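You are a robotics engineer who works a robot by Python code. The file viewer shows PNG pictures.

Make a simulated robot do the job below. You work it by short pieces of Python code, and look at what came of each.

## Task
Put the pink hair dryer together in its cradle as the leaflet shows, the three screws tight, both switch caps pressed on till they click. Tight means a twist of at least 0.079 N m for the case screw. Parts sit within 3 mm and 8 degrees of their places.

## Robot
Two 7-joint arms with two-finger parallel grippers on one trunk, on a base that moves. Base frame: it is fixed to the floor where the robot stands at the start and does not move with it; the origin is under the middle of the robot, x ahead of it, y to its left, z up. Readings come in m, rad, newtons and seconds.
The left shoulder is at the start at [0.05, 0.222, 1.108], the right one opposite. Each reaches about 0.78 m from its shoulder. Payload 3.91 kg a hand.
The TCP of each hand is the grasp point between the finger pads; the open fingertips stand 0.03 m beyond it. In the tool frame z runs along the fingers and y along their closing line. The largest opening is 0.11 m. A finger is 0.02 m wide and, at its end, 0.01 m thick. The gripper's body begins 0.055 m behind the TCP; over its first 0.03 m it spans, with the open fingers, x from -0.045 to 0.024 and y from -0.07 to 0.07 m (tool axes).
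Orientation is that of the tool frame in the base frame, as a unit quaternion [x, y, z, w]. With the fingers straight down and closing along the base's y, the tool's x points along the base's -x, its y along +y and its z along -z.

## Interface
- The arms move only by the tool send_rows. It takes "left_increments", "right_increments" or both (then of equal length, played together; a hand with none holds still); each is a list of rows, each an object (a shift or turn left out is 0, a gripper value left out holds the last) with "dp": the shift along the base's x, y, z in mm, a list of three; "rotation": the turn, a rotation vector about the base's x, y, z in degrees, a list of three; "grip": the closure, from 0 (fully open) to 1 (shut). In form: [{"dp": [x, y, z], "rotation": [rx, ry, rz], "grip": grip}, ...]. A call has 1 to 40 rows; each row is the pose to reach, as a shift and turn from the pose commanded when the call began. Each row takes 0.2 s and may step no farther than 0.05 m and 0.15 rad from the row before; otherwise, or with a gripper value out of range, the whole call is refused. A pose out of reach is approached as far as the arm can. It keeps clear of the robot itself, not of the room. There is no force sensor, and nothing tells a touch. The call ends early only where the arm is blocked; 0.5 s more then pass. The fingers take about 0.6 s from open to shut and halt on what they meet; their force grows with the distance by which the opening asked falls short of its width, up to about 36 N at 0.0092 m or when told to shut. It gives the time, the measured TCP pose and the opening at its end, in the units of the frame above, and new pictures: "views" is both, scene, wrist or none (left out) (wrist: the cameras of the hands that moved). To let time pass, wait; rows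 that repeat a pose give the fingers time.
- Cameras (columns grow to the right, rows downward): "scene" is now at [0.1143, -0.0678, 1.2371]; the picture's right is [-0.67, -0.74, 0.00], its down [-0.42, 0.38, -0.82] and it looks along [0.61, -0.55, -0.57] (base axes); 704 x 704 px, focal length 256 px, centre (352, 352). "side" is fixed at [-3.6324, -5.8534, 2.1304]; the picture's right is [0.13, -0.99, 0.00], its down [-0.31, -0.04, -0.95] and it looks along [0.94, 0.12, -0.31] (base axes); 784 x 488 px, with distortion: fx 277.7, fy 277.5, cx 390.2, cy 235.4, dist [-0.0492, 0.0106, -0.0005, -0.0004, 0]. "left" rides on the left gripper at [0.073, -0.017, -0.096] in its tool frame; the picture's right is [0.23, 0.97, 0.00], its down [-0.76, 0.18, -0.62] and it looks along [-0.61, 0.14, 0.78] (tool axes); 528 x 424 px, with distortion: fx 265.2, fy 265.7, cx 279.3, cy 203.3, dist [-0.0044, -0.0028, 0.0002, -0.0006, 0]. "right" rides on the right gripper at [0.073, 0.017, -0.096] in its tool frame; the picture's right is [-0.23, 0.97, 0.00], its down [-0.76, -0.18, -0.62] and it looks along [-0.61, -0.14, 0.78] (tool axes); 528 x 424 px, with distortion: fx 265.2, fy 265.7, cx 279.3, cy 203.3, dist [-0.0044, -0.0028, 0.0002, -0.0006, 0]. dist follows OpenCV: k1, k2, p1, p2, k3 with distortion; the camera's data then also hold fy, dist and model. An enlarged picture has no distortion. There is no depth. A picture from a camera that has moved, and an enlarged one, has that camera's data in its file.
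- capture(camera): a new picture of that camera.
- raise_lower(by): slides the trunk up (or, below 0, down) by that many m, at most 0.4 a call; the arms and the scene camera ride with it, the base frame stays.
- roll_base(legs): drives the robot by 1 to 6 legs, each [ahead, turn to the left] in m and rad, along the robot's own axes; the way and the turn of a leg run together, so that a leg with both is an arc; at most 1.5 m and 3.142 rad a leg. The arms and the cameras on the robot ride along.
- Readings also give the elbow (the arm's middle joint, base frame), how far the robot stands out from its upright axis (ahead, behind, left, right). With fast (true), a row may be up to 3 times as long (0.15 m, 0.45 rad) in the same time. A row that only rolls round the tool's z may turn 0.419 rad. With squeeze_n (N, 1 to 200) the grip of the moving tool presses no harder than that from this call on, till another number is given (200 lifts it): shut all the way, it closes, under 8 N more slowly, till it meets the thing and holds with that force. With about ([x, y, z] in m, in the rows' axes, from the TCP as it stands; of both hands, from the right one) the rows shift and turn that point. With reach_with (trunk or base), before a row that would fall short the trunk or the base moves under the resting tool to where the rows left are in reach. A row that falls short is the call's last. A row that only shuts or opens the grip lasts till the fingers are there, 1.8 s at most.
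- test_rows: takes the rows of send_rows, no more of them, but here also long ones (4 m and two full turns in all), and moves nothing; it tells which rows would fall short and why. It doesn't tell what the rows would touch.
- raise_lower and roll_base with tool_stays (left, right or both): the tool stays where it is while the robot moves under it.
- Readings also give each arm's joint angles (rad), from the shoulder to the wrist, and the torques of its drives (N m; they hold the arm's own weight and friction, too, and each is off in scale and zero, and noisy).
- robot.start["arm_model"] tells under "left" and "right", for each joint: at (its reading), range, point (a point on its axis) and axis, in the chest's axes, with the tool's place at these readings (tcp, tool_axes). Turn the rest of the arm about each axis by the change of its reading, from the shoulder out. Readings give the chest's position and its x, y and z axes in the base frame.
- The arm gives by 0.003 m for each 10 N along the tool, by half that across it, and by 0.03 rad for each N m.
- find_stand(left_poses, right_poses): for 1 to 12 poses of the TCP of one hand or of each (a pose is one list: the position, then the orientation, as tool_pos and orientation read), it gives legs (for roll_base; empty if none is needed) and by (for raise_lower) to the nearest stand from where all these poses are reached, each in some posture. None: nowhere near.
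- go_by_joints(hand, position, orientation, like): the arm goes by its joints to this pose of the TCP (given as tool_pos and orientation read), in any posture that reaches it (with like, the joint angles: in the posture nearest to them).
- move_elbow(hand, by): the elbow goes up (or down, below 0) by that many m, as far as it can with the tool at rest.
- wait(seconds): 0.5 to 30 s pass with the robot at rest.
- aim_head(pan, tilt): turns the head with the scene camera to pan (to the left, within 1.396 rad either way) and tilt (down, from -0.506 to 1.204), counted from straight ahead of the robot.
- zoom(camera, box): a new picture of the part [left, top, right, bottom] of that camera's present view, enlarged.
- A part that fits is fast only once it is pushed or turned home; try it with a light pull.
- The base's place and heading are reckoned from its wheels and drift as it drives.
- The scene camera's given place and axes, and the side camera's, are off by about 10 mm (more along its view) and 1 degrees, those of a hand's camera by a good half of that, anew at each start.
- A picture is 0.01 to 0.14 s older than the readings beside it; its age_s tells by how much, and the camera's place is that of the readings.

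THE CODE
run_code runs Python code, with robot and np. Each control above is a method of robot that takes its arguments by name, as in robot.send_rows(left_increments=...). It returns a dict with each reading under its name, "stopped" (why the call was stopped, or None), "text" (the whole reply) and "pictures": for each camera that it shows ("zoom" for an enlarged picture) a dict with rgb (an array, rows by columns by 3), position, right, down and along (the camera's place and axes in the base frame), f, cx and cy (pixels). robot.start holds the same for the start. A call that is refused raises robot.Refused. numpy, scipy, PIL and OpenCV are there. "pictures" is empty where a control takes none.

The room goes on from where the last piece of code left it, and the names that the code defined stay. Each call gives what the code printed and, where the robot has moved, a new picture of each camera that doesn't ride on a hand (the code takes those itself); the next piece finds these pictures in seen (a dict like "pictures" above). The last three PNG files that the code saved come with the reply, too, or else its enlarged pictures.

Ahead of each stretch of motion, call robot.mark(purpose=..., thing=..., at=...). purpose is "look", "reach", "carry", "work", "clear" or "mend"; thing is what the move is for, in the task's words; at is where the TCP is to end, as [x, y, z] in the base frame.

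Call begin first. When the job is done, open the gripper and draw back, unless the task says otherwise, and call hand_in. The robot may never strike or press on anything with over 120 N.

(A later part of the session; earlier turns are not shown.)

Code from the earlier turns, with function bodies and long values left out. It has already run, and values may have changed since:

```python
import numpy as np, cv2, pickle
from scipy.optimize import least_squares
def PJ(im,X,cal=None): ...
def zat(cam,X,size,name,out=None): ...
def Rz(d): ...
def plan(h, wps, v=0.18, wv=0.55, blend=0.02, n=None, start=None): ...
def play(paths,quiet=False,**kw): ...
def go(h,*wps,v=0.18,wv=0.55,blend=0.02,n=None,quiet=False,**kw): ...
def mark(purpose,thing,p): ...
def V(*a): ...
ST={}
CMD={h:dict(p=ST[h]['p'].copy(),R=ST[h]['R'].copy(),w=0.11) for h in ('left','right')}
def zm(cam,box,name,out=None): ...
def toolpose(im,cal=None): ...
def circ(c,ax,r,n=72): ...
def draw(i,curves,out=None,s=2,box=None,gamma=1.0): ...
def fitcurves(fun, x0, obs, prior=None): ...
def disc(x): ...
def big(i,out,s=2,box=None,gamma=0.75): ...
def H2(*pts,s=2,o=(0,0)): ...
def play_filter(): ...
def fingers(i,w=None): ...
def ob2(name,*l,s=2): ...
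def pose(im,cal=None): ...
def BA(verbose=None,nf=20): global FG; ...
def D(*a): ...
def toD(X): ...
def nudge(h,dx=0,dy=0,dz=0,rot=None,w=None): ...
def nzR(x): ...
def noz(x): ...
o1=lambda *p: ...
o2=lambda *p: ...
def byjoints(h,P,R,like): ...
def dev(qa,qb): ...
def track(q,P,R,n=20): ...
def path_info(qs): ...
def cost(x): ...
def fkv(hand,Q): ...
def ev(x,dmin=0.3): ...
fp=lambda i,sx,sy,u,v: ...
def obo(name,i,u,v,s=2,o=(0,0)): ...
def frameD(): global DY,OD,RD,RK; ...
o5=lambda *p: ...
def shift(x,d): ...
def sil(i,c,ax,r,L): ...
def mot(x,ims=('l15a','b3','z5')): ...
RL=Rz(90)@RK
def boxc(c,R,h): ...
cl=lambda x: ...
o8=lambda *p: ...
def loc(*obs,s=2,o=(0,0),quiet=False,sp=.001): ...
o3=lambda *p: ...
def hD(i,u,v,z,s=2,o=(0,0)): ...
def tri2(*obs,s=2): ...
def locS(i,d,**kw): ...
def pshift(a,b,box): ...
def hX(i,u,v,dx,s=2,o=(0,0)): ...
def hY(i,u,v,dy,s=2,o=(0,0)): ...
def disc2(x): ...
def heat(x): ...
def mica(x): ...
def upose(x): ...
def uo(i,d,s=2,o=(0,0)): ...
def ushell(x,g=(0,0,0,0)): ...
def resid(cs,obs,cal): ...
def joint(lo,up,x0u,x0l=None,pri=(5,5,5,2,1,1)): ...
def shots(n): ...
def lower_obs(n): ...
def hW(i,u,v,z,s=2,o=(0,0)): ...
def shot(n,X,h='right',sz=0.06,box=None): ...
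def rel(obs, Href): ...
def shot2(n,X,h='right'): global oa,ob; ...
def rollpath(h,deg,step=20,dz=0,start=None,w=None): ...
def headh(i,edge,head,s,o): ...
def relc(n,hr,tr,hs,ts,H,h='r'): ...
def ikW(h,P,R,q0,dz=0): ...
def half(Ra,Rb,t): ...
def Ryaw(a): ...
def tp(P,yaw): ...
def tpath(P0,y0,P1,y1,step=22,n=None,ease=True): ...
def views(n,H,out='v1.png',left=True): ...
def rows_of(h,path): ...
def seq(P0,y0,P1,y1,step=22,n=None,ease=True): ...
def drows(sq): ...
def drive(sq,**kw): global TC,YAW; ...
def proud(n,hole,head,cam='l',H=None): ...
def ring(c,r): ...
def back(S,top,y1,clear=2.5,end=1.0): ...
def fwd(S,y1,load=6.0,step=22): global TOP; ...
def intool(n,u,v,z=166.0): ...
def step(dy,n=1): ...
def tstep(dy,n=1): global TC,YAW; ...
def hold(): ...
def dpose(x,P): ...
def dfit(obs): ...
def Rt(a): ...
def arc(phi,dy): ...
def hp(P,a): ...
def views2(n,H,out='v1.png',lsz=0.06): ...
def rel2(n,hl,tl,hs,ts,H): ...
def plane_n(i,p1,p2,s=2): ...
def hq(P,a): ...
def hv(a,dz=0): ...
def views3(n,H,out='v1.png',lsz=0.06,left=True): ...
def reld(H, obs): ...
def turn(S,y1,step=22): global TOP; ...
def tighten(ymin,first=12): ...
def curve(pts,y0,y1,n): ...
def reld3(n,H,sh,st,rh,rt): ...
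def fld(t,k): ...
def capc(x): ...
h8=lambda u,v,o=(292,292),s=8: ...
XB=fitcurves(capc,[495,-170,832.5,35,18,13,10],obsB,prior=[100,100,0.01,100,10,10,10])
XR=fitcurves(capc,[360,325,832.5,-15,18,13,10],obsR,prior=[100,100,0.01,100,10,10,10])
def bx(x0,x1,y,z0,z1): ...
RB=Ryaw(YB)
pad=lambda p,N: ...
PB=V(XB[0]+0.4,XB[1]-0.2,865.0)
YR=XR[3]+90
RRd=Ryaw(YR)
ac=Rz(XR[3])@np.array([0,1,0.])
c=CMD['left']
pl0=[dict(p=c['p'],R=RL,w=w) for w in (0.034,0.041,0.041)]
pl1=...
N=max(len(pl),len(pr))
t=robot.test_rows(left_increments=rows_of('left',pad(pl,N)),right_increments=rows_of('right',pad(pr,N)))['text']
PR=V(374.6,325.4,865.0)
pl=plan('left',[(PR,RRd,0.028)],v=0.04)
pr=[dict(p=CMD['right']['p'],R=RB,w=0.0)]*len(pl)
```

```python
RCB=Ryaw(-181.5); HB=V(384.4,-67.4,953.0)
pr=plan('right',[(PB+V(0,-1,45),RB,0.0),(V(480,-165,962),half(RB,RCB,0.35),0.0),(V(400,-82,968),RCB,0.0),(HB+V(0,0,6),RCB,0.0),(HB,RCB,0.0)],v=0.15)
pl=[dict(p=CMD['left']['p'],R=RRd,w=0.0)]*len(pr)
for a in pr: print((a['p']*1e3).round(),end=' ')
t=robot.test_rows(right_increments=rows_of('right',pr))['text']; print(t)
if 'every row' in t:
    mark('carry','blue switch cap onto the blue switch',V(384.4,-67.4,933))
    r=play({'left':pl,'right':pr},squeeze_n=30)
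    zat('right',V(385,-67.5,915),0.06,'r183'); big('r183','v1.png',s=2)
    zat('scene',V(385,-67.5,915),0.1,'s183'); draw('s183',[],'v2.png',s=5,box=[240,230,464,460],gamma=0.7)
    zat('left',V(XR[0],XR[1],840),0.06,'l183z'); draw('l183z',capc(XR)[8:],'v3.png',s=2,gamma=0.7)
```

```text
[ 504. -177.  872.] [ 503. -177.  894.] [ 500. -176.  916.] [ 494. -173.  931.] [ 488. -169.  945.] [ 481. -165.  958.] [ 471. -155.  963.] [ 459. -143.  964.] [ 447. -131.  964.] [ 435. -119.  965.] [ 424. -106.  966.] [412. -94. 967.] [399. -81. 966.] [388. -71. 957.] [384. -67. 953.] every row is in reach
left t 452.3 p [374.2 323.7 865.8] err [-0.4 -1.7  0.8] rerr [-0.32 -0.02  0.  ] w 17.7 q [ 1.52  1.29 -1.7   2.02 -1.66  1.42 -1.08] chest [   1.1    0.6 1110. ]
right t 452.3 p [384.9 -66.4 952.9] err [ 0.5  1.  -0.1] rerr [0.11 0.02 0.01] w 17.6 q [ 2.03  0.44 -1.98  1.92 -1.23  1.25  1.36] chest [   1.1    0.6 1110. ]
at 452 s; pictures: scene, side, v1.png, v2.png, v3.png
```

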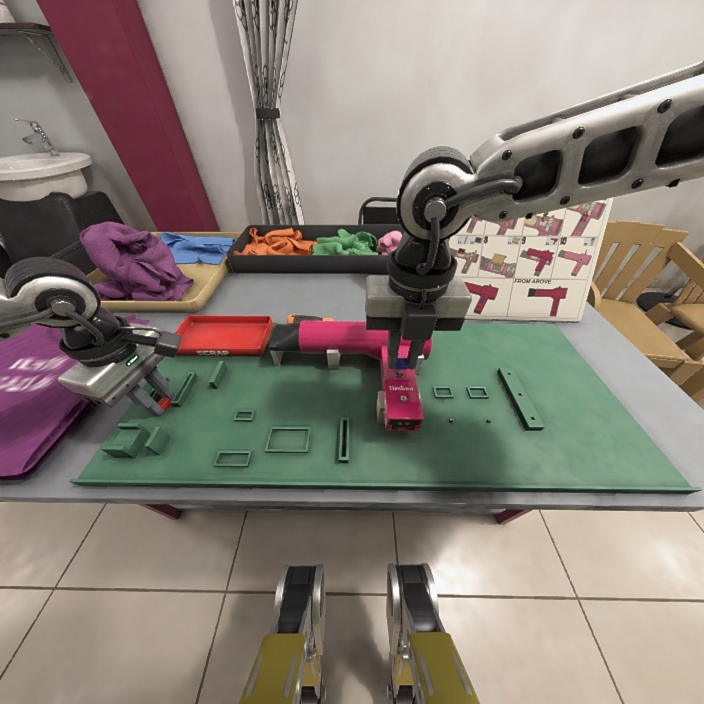

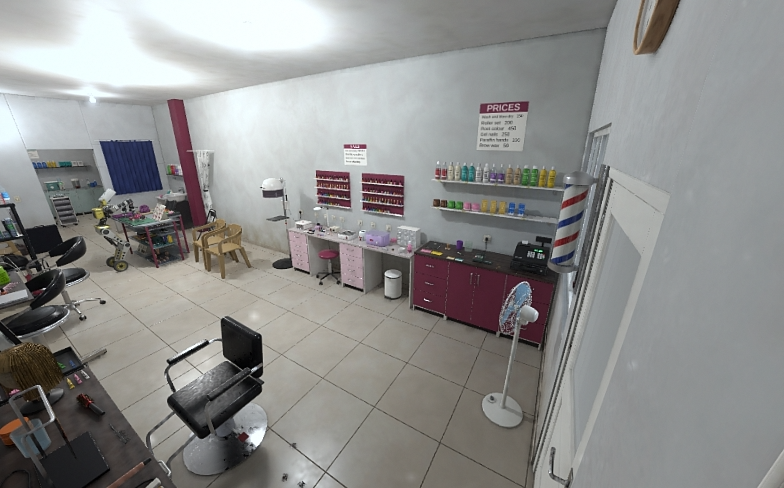

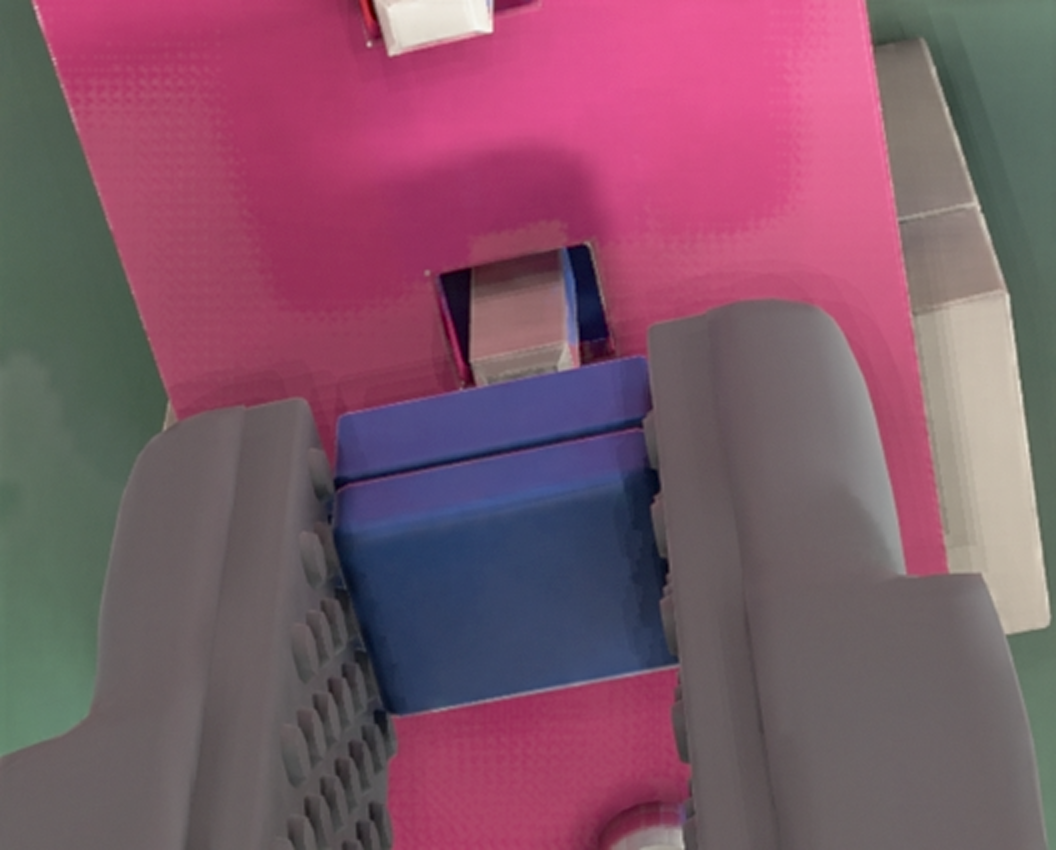

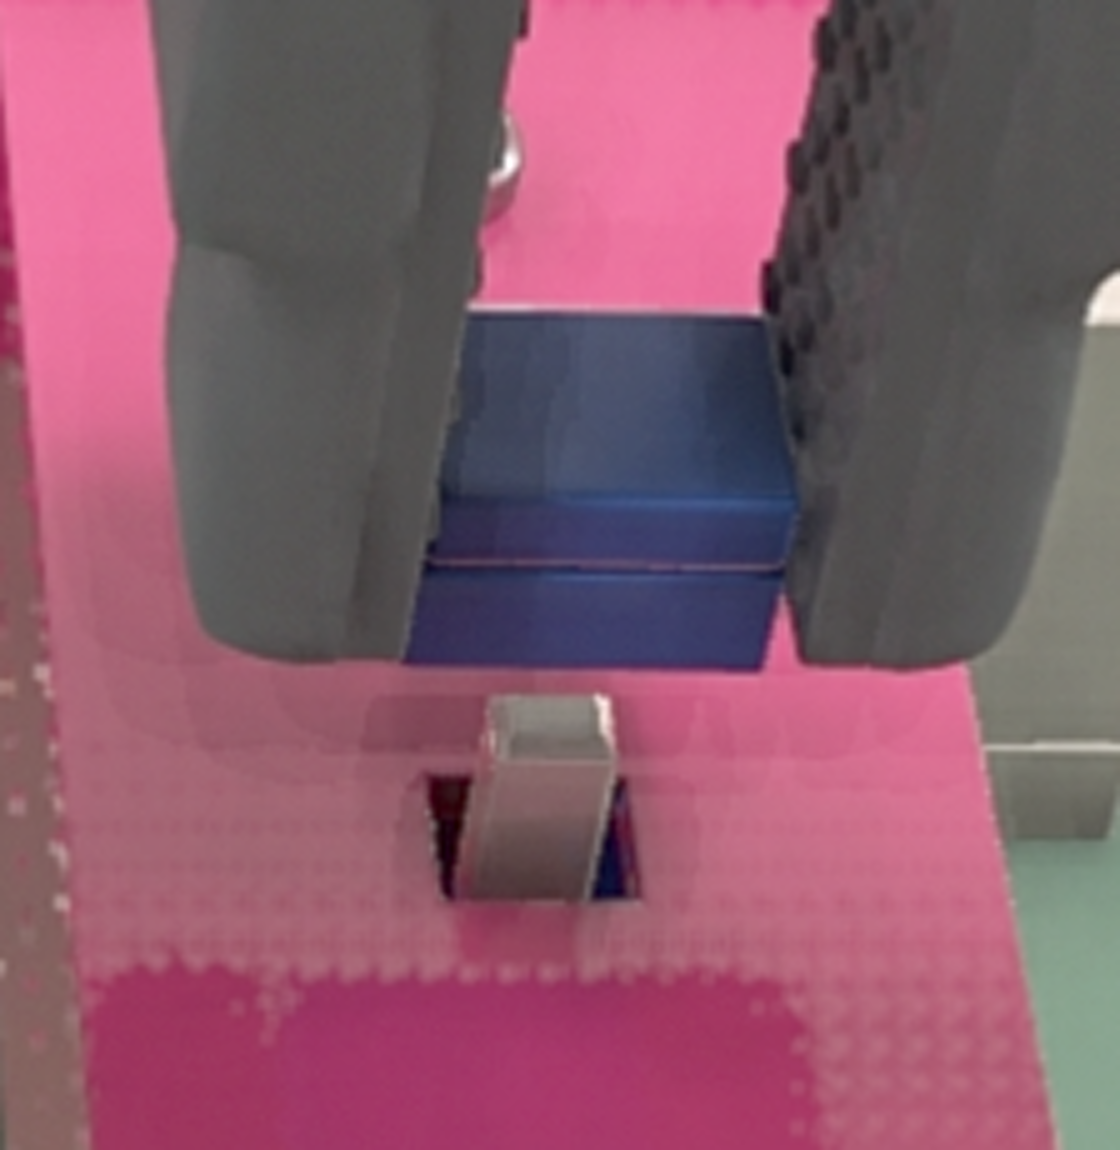

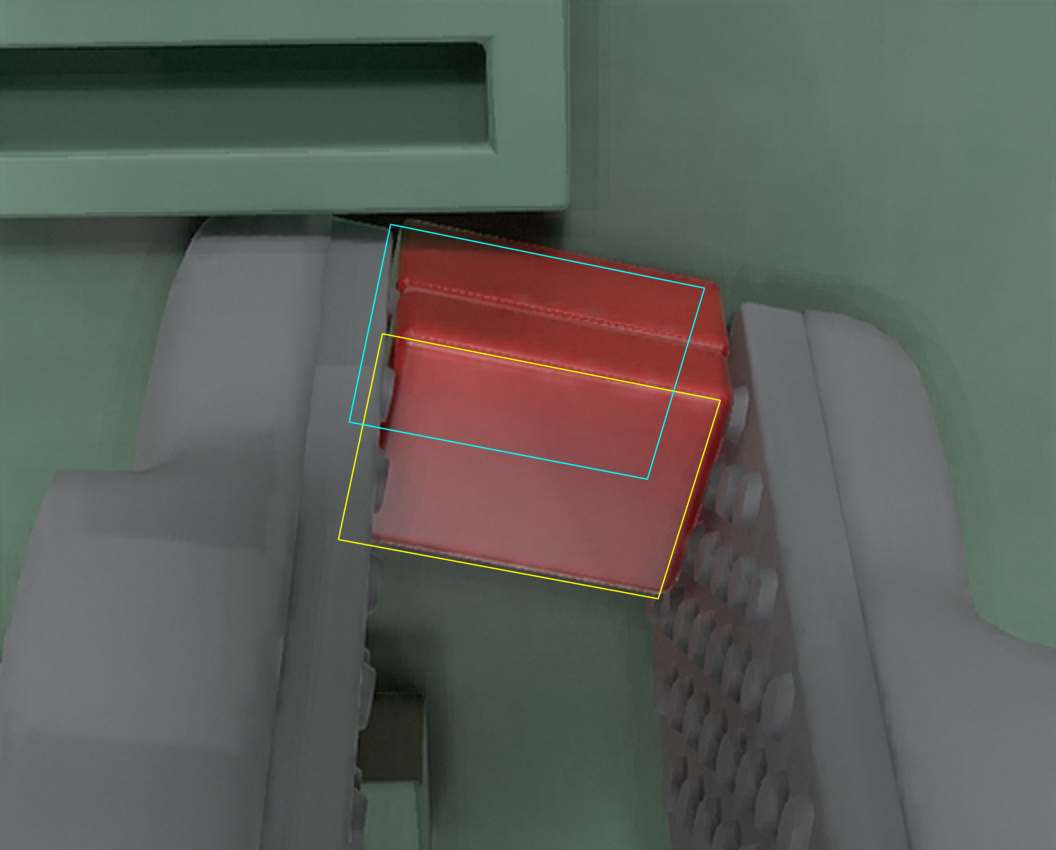

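```python
draw('s183',[],'v1.png',s=12,box=[310,345,410,420],gamma=0.6)
draw('r183',[],'v2.png',s=6,box=[160,105,335,255],gamma=0.6)
```

```text
at 452 s; pictures: v1.png, v2.png
```

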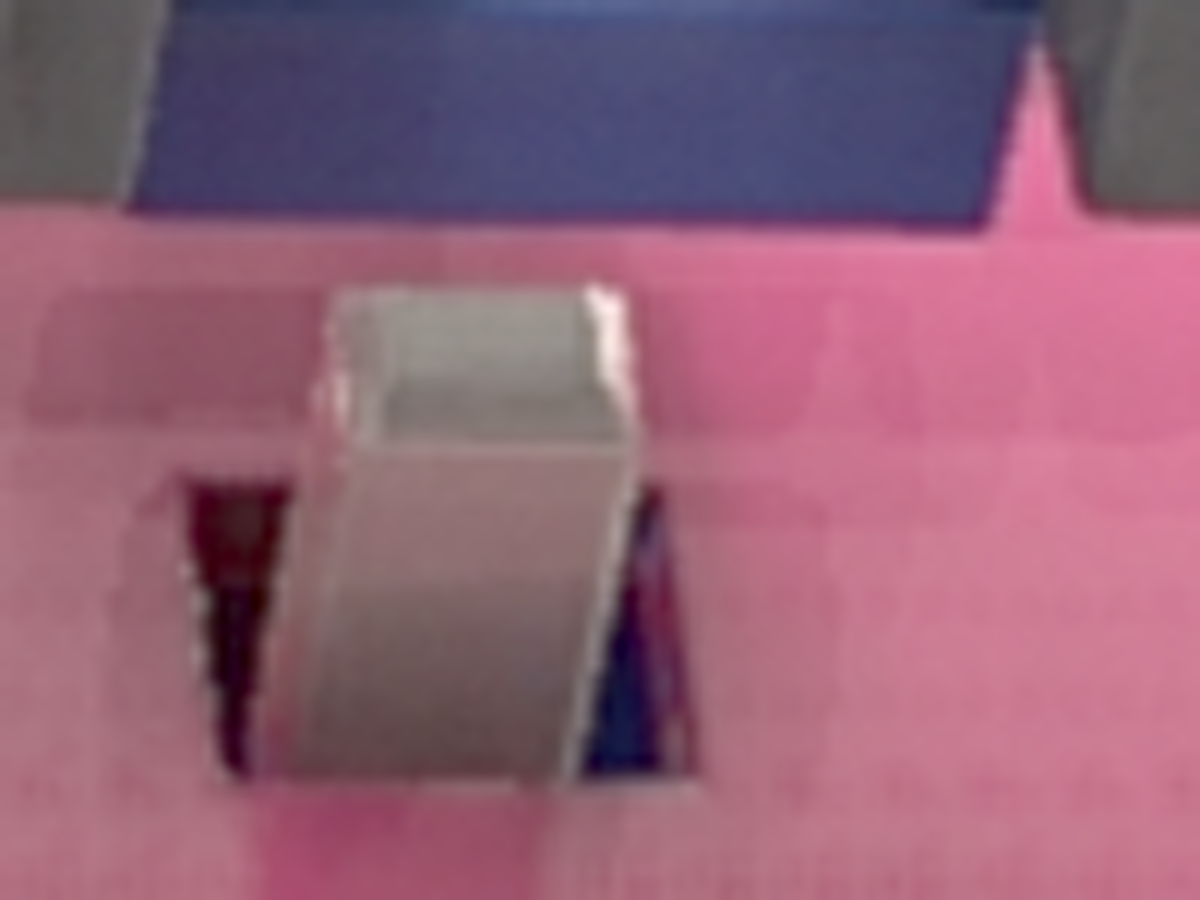

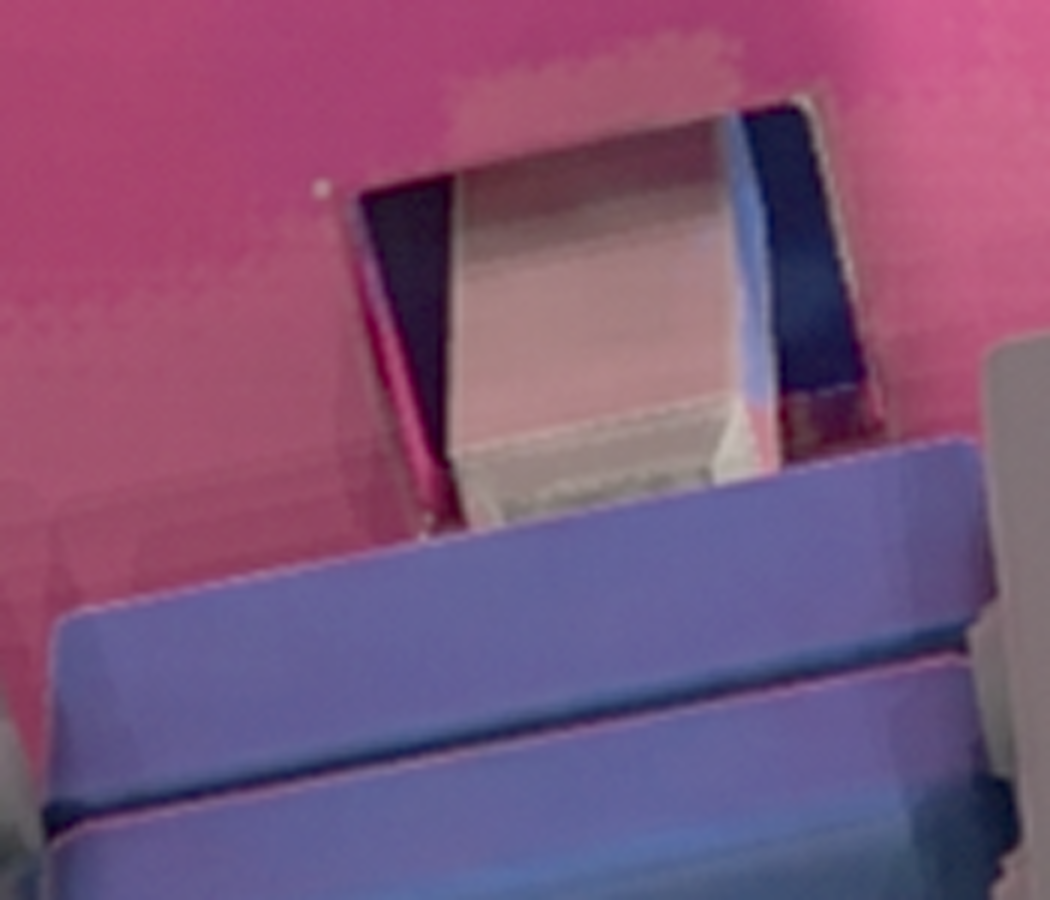

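```python
def capfit(S,obs,dz0=13,yaw=-1.5,ax=4.5,CW=12.5):
    # obs: (img,kind,idx,(u,v),s,o); kinds: stem shoulder corner 's', cap bottom corner 'b', cap top corner 't', cap bottom edge 'be'(x side), window corner 'w'
    imgs=sorted(set(o[0] for o in obs))
    def pts(x,kind,idx):
        d=x[:3]; R=Rz(yaw); Rc=Rz(yaw+x[3]); S0=np.array(S,float)
        if kind=='s': return (S0+R@np.array([idx[0]*x[4]/2,idx[1]*x[5]/2,-1.0]))/1e3
        if kind=='w': return (S0+R@np.array([x[10]+idx[0]*x[8]/2,x[11]+idx[1]*x[9]/2,-10.0]))/1e3
        if kind=='b': return (S0+d+Rc@np.array([idx[0]*x[6]/2,idx[1]*x[7]/2,0]))/1e3
        if kind=='t': return (S0+d+Rc@np.array([idx[0]*x[6]/2,idx[1]*x[7]/2,12.5]))/1e3
    x0=np.r_[0,0,dz0,0,ax,6,CW,18,8,10,0,0,np.zeros(2*len(imgs))]; pr=np.r_[50,50,1.5,3,0.5,1,0.3,0.3,2,2,0.3,0.3,np.ones(2*len(imgs))*30]
    def f(x):
        res=[]
        for i,kind,idx,uv,s,o in obs:
            sh=x[12+2*imgs.index(i):14+2*imgs.index(i)]; p=np.array(H2(uv,s=s,o=o)[0])-sh
            if kind in('be','te'):
                a=PJ(i,np.array([pts(x,kind[0],(idx,1)),pts(x,kind[0],(idx,-1))])); n=np.array([a[1,1]-a[0,1],a[0,0]-a[1,0]]); res.append((p-a[0])@n/np.linalg.norm(n))
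            else: res+=list(PJ(i,np.atleast_2d(pts(x,kind,idx)))[0]-p)
        return np.r_[np.array(res)/0.5,(x-x0)/pr]
    q=least_squares(f,x0); x=q.x; sd=np.sqrt(np.diag(np.linalg.inv(q.jac.T@q.jac)))
    print('res',(q.fun[:-len(x)]*0.5).round(1)); print('cap-stem',x[:3].round(2),'+-',sd[:3].round(2),'yaw',x[3].round(1),'stem',x[4:6].round(2),'cap',x[6:8].round(2),'win',x[8:12].round(2),'shifts',x[12:].round(1)); return x
so,ro=(310,345),(160,105)
obs=[('s183','s',(-1,1),(355,445),12,so),('s183','s',(-1,-1),(636,448),12,so),('s183','b',(-1,-1),(990,230),12,so),('s183','be',-1,(200,216),12,so),
('s183','w',(1,1),(180,478),12,so),('s183','w',(1,-1),(662,484),12,so),('s183','w',(-1,-1),(703,780),12,so),('s183','w',(-1,1),(226,778),12,so),
('s183','te',1,(620,315),5,(240,230)),('s183','t',(-1,-1),(798,497),5,(240,230)),
('r183','s',(1,1),(452,452),6,ro),('r183','s',(1,-1),(738,395),6,ro),('r183','b',(1,1),(55,614),6,ro),('r183','b',(1,-1),(985,433),6,ro),
('r183','w',(1,1),(345,195),6,ro),('r183','w',(1,-1),(812,92),6,ro),('r183','te',-1,(540,690),2,(0,0))]
xb=capfit((384.9,-67.8,907.4),obs)
```

```text
res [ 0.2 -0.   0.3 -0.  -0.1  0.1 -0.   0.3  0.1 -0.7  0.  -0.3  0.2 -0.3 -0.1 -1.3  0.6  1.1 -0.   0.3 -0.2 -0.2  0.   0.3 -0.2  0.3 -0.1 -0.2  0.5  0.1 -0.5]
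cap-stem [ 0.34  0.77 10.49] +- [0.07 0.06 0.1 ] yaw -0.8 stem [4.66 5.93] cap [12.51 17.93] win [ 8.2  10.14  0.02 -0.17] shifts [-2.4 14.9  0.5 -0.4]
at 452 s; pictures: none, as the robot has not moved
```

```python
RCB=Ryaw(-181.0); CB=V(384.1,-68.2,944.0)
r=go('right',(CB,RCB,0.0),v=0.025)
zat('right',V(385,-67.5,908),0.06,'r184'); zat('scene',V(385,-67.5,915),0.1,'s184')
draw('s184',[],'v1.png',s=10,box=[305,305,415,420],gamma=0.6)
draw('r184',[],'v2.png',s=4,box=[140,90,380,340],gamma=0.6)
```

```text
right t 453.5 p [384.  -68.1 944.3] err [-0.1  0.1  0.3] rerr [0.11 0.02 0.09] w 17.6 q [ 2.02  0.44 -1.99  1.92 -1.25  1.24  1.36] chest [   1.2    0.6 1110. ]
at 454 s; pictures: scene, side, v1.png, v2.png
```

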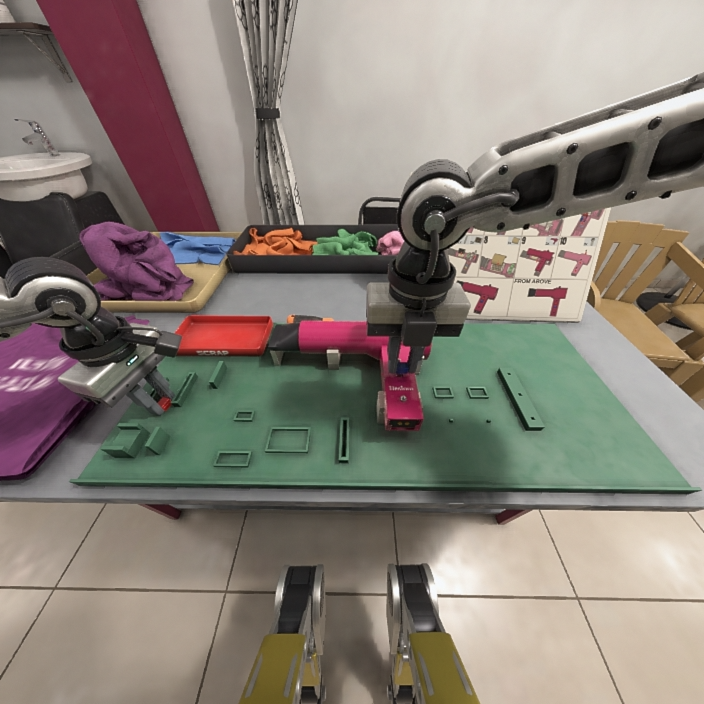

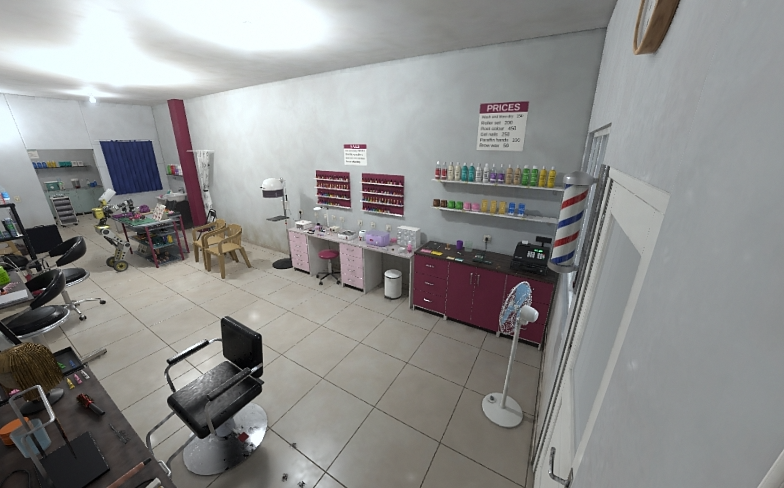

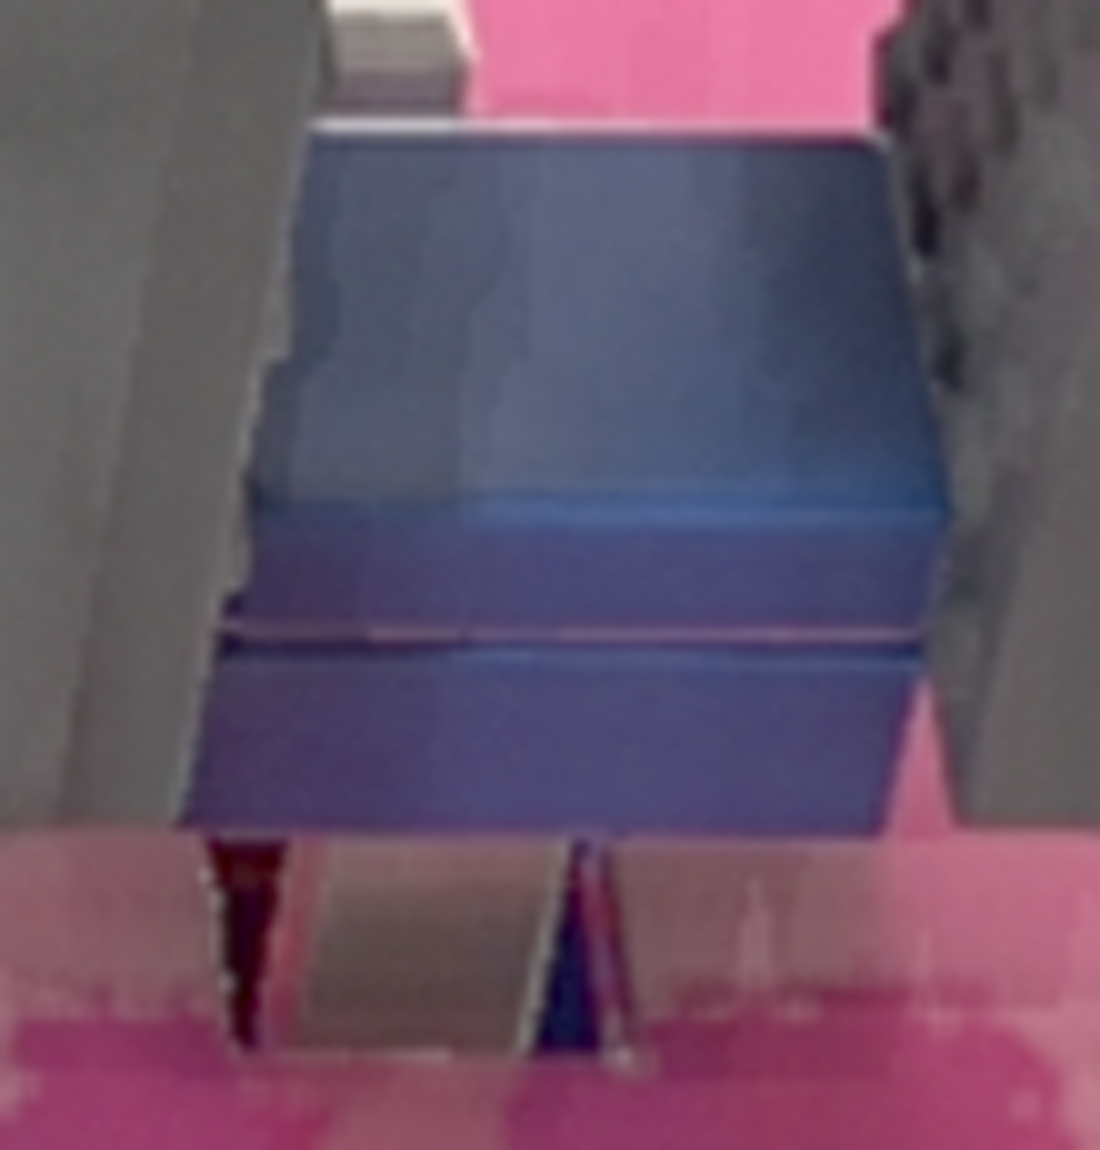

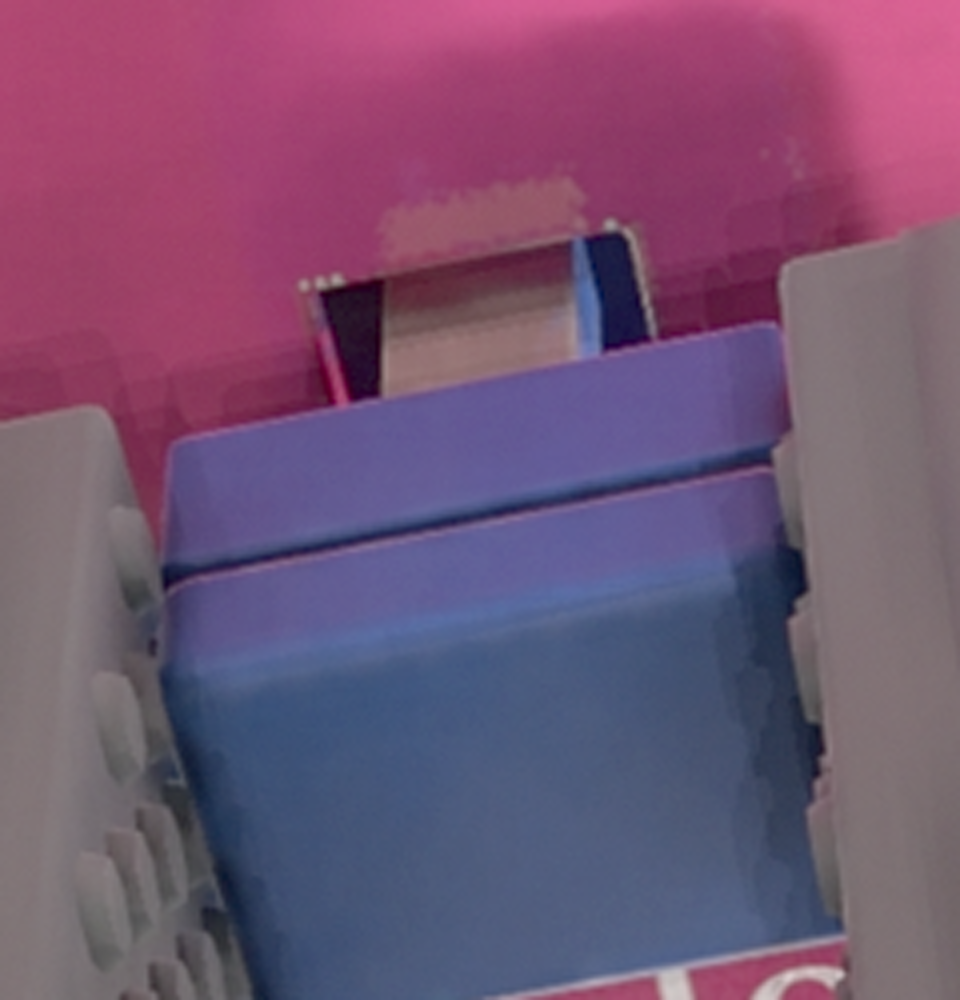

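```python
def capfit2(S,obs,xd,yaw=-1.5):
    imgs=sorted(set(o[0] for o in obs)); S0=np.array(S,float); R=Rz(yaw)
    def pts(x,kind,idx):
        Rc=Rz(yaw+x[3])
        if kind=='s': return (S0+R@np.array([idx[0]*xd[4]/2,idx[1]*xd[5]/2,-1.0]))/1e3
        if kind=='w': return (S0+R@np.array([xd[10]+idx[0]*xd[8]/2,xd[11]+idx[1]*xd[9]/2,-10.0]))/1e3
        return (S0+x[:3]+Rc@np.array([idx[0]*xd[6]/2,idx[1]*xd[7]/2,0 if kind=='b' else 12.5]))/1e3
    x0=np.zeros(4+2*len(imgs)); pr=np.r_[50,50,50,3,np.ones(2*len(imgs))*50]
    def f(x):
        res=[]
        for i,kind,idx,uv,s,o in obs:
            sh=x[4+2*imgs.index(i):6+2*imgs.index(i)]; p=np.array(H2(uv,s=s,o=o)[0])-sh
            if kind in('be','te','we'):
                a=PJ(i,np.array([pts(x,kind[0],(idx,1)),pts(x,kind[0],(idx,-1))])); n=np.array([a[1,1]-a[0,1],a[0,0]-a[1,0]]); res.append((p-a[0])@n/np.linalg.norm(n))
            else: res+=list(PJ(i,np.atleast_2d(pts(x,kind,idx)))[0]-p)
        return np.r_[np.array(res)/0.5,(x-x0)/pr]
    q=least_squares(f,x0); x=q.x
    print('res',(q.fun[:-len(x)]*0.5).round(1)); print('cap-stem',x[:3].round(2),'yaw',x[3].round(1),'shifts',x[4:].round(1)); return x
so,ro=(305,305),(140,90)
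obs=[('s184','b',(-1,-1),(884,836),10,so),('s184','be',-1,(250,830),10,so),('s184','w',(-1,-1),(640,1055),10,so),('s184','w',(-1,1),(240,1052),10,so),('s184','t',(-1,-1),(950,510),10,so),('s184','te',1,(600,130),10,so),
('r184','b',(1,1),(168,442),4,ro),('r184','b',(1,-1),(785,320),4,ro),('r184','w',(1,1),(310,292),4,ro),('r184','w',(1,-1),(628,224),4,ro),('r184','te',-1,(680,962),4,ro)]
x=capfit2((384.9,-67.8,907.4),obs,xb)
```

```text
res [-0.   0.3  0.  -0.6 -0.  -0.4 -0.2  1.1  0.2 -0.3 -0.  -0.5 -0.6 -0.  -0.7 -0.3  1.2  0.3  0.5]
cap-stem [-0.09 -0.66  1.52] yaw -0.2 shifts [-3.7 14.1  0.4 -0.4]
at 454 s; pictures: none, as the robot has not moved
```

```python
mark('work','blue switch cap, pressed onto its stem',V(384.2,-67.7,931))
P=lambda z:dict(p=V(384.2,-67.7,z),R=RCB,w=0.0)
r=play({'right':[P(943.2),P(942),P(940.3),P(938.5)]}); print(ST['right']['tq'])
zat('right',V(385,-67.5,905),0.06,'r185'); zat('scene',V(385,-67.5,915),0.1,'s185')
draw('s185',[],'v1.png',s=10,box=[305,305,415,420],gamma=0.6)
draw('r185',[],'v2.png',s=4,box=[140,90,380,340],gamma=0.6)
```

```text
right t 454.6 p [384.2 -67.3 938.6] err [-0.   0.4  0.1] rerr [0.11 0.02 0.09] w 17.6 q [ 2.    0.44 -2.    1.92 -1.26  1.23  1.37] chest [   1.2    0.6 1110. ]
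[11.8  -0.48  4.96 -1.45  0.05 -0.06  0.  ]
at 455 s; pictures: scene, side, v1.png, v2.png
```

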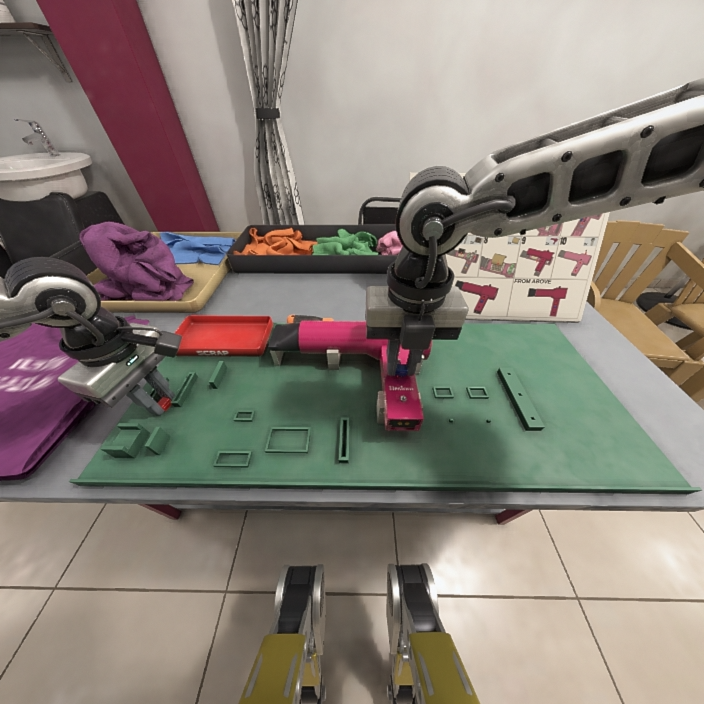

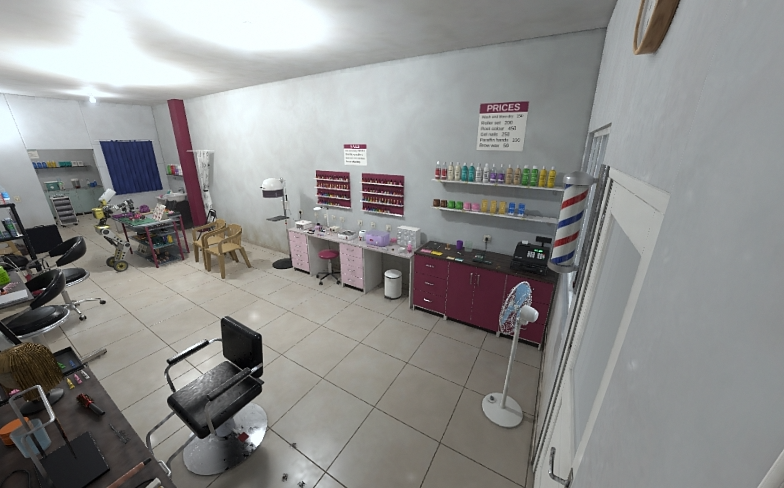

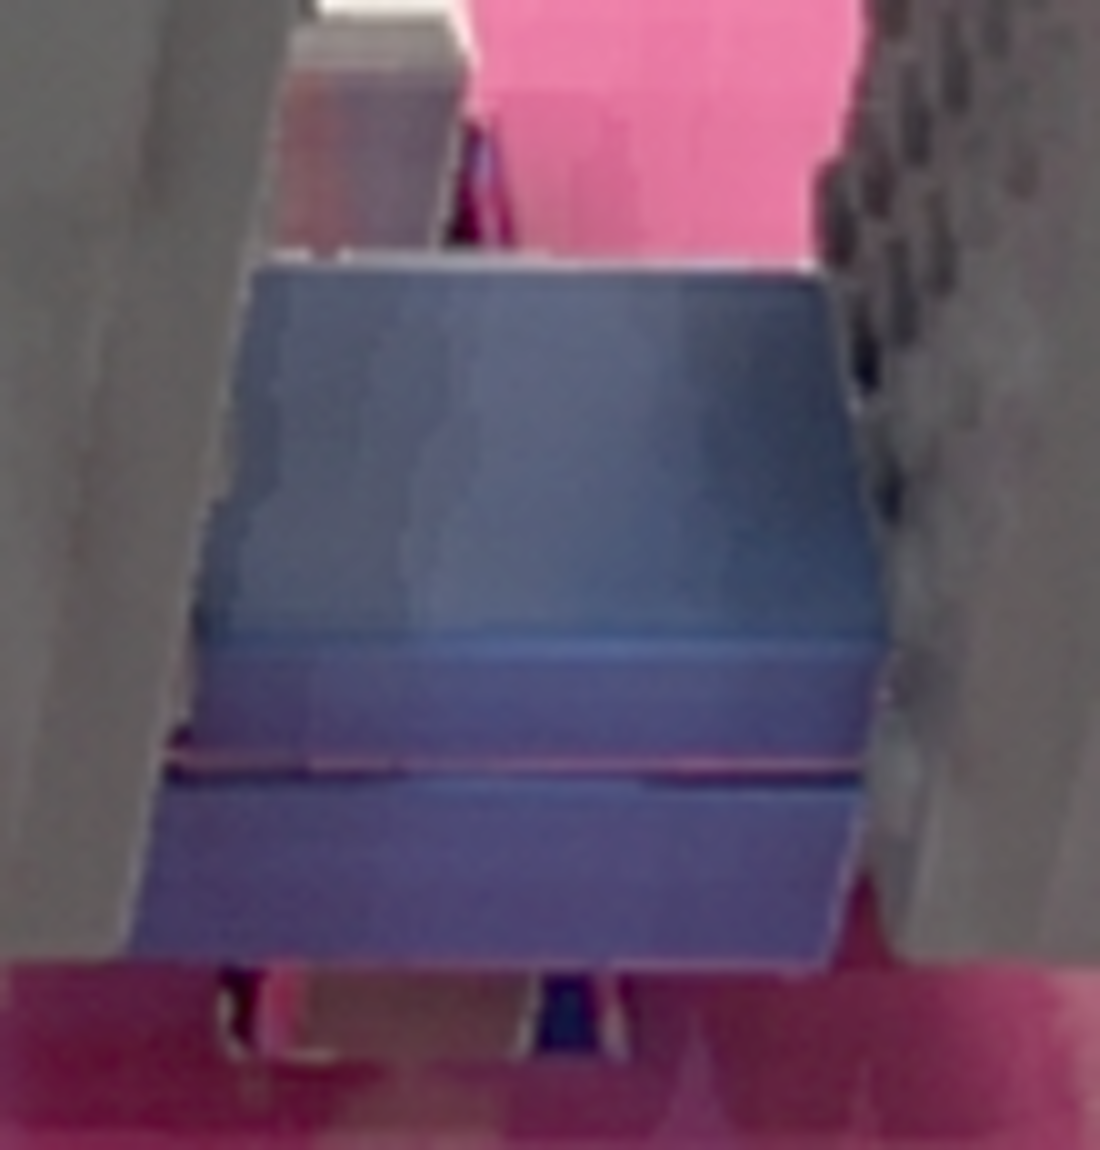

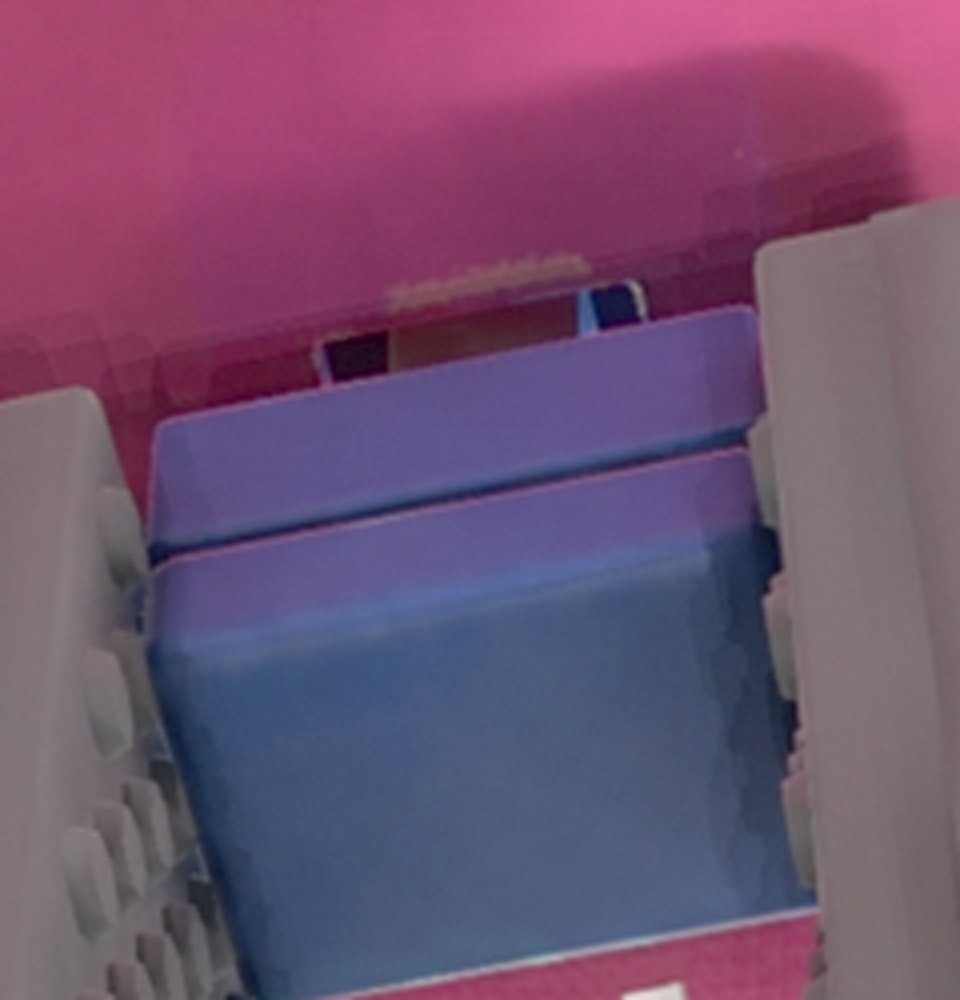

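```python
r=play({'right':[P(936.5),P(934.5),P(932.5),P(931),P(930.3)]}); print(ST['right']['tq'])
zat('right',V(385,-67.5,905),0.06,'r186'); zat('scene',V(385,-67.5,915),0.1,'s186')
draw('s186',[],'v1.png',s=10,box=[305,305,415,420],gamma=0.6)
draw('r186',[],'v2.png',s=4,box=[140,90,380,340],gamma=0.6)
```

```text
right t 455.7 p [384.9 -67.1 934.6] err [0.7 0.6 4.3] rerr [ 0.02 -0.11  0.09] w 17.6 q [ 2.    0.43 -2.    1.92 -1.28  1.22  1.37] chest [   0.7    0.5 1110.2]
[ 8.76 -1.46  3.25 -1.3   0.12 -0.51 -0.04]
at 456 s; pictures: scene, side, v1.png, v2.png
```

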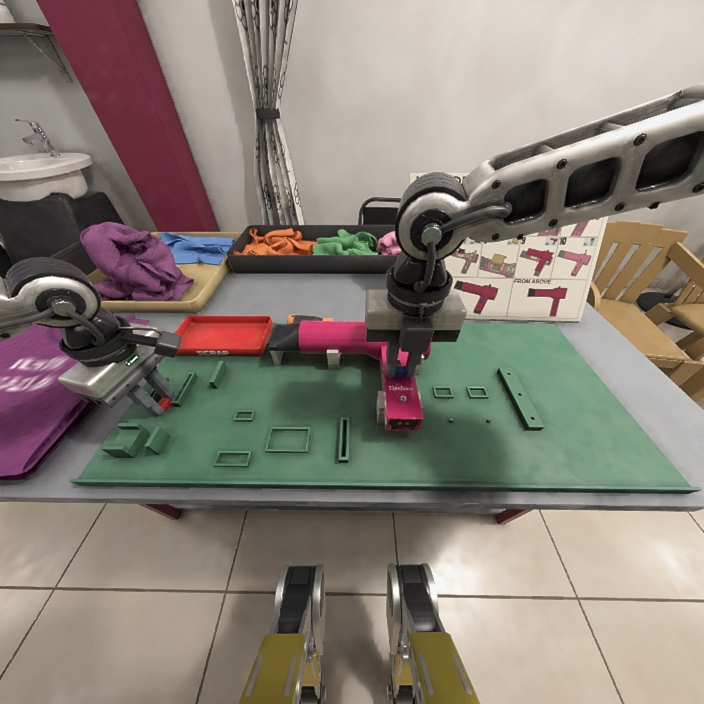

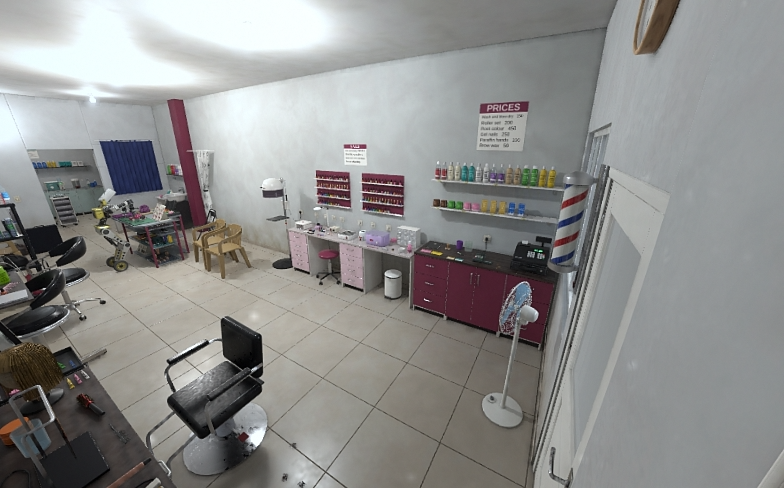

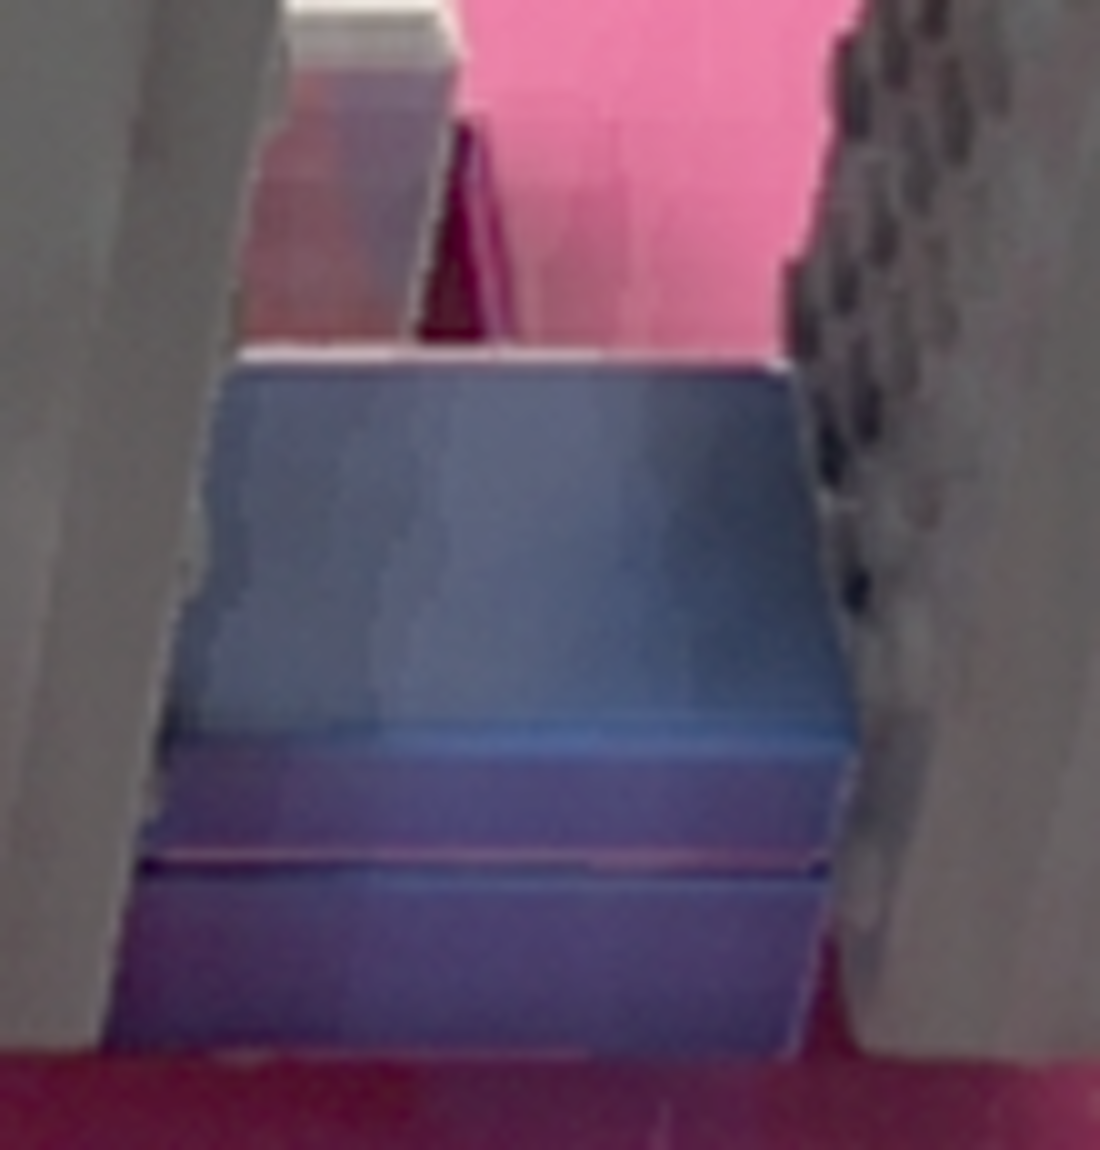

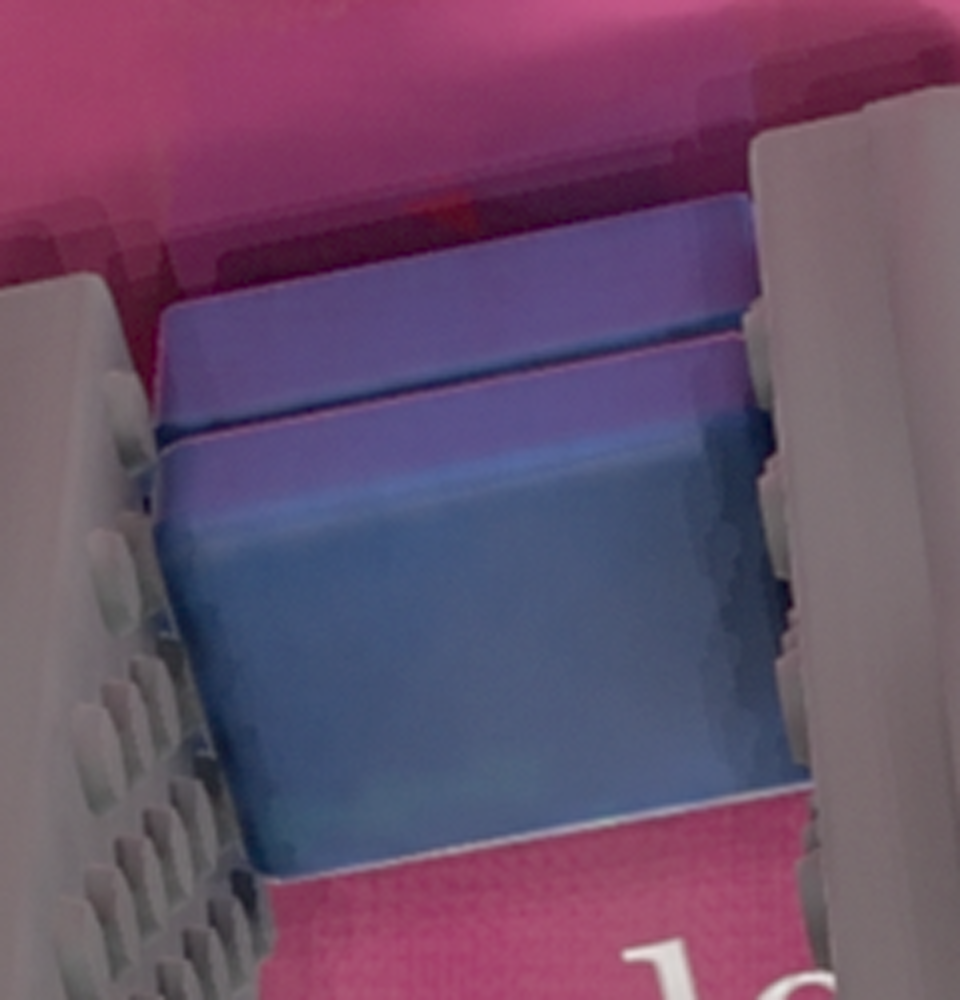

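```python
zm('scene',[340,305,465,430],'s186b')
r=play({'right':[P(933),P(935.5),P(937.2)]}); print(ST['right']['tq'])
zm('scene',[340,305,465,430],'s187b')
print('handle end',pshift('s186b','s187b',[250,480,480,700]),'mat',pshift('s186b','s187b',[510,440,660,540]))
zat('scene',V(385,-67.5,915),0.1,'s187')
draw('s187',[],'v1.png',s=10,box=[305,305,415,420],gamma=0.6)
big('s187b','v2.png',s=1.5)
```

```text
right t 456.7 p [383.8 -67.8 938.6] err [-0.4 -0.1  1.4] rerr [0.11 0.02 0.09] w 17.6 q [ 2.    0.44 -2.    1.92 -1.27  1.23  1.37] chest [   0.9    0.6 1110. ]
[12.63  0.51  5.16 -1.52  0.05 -0.06 -0.02]
handle end (array([3.02, 0.93], dtype=float32), 0.991) mat (array([0.83, 0.16], dtype=float32), 0.997)
at 457 s; pictures: scene, side, v1.png, v2.png
```

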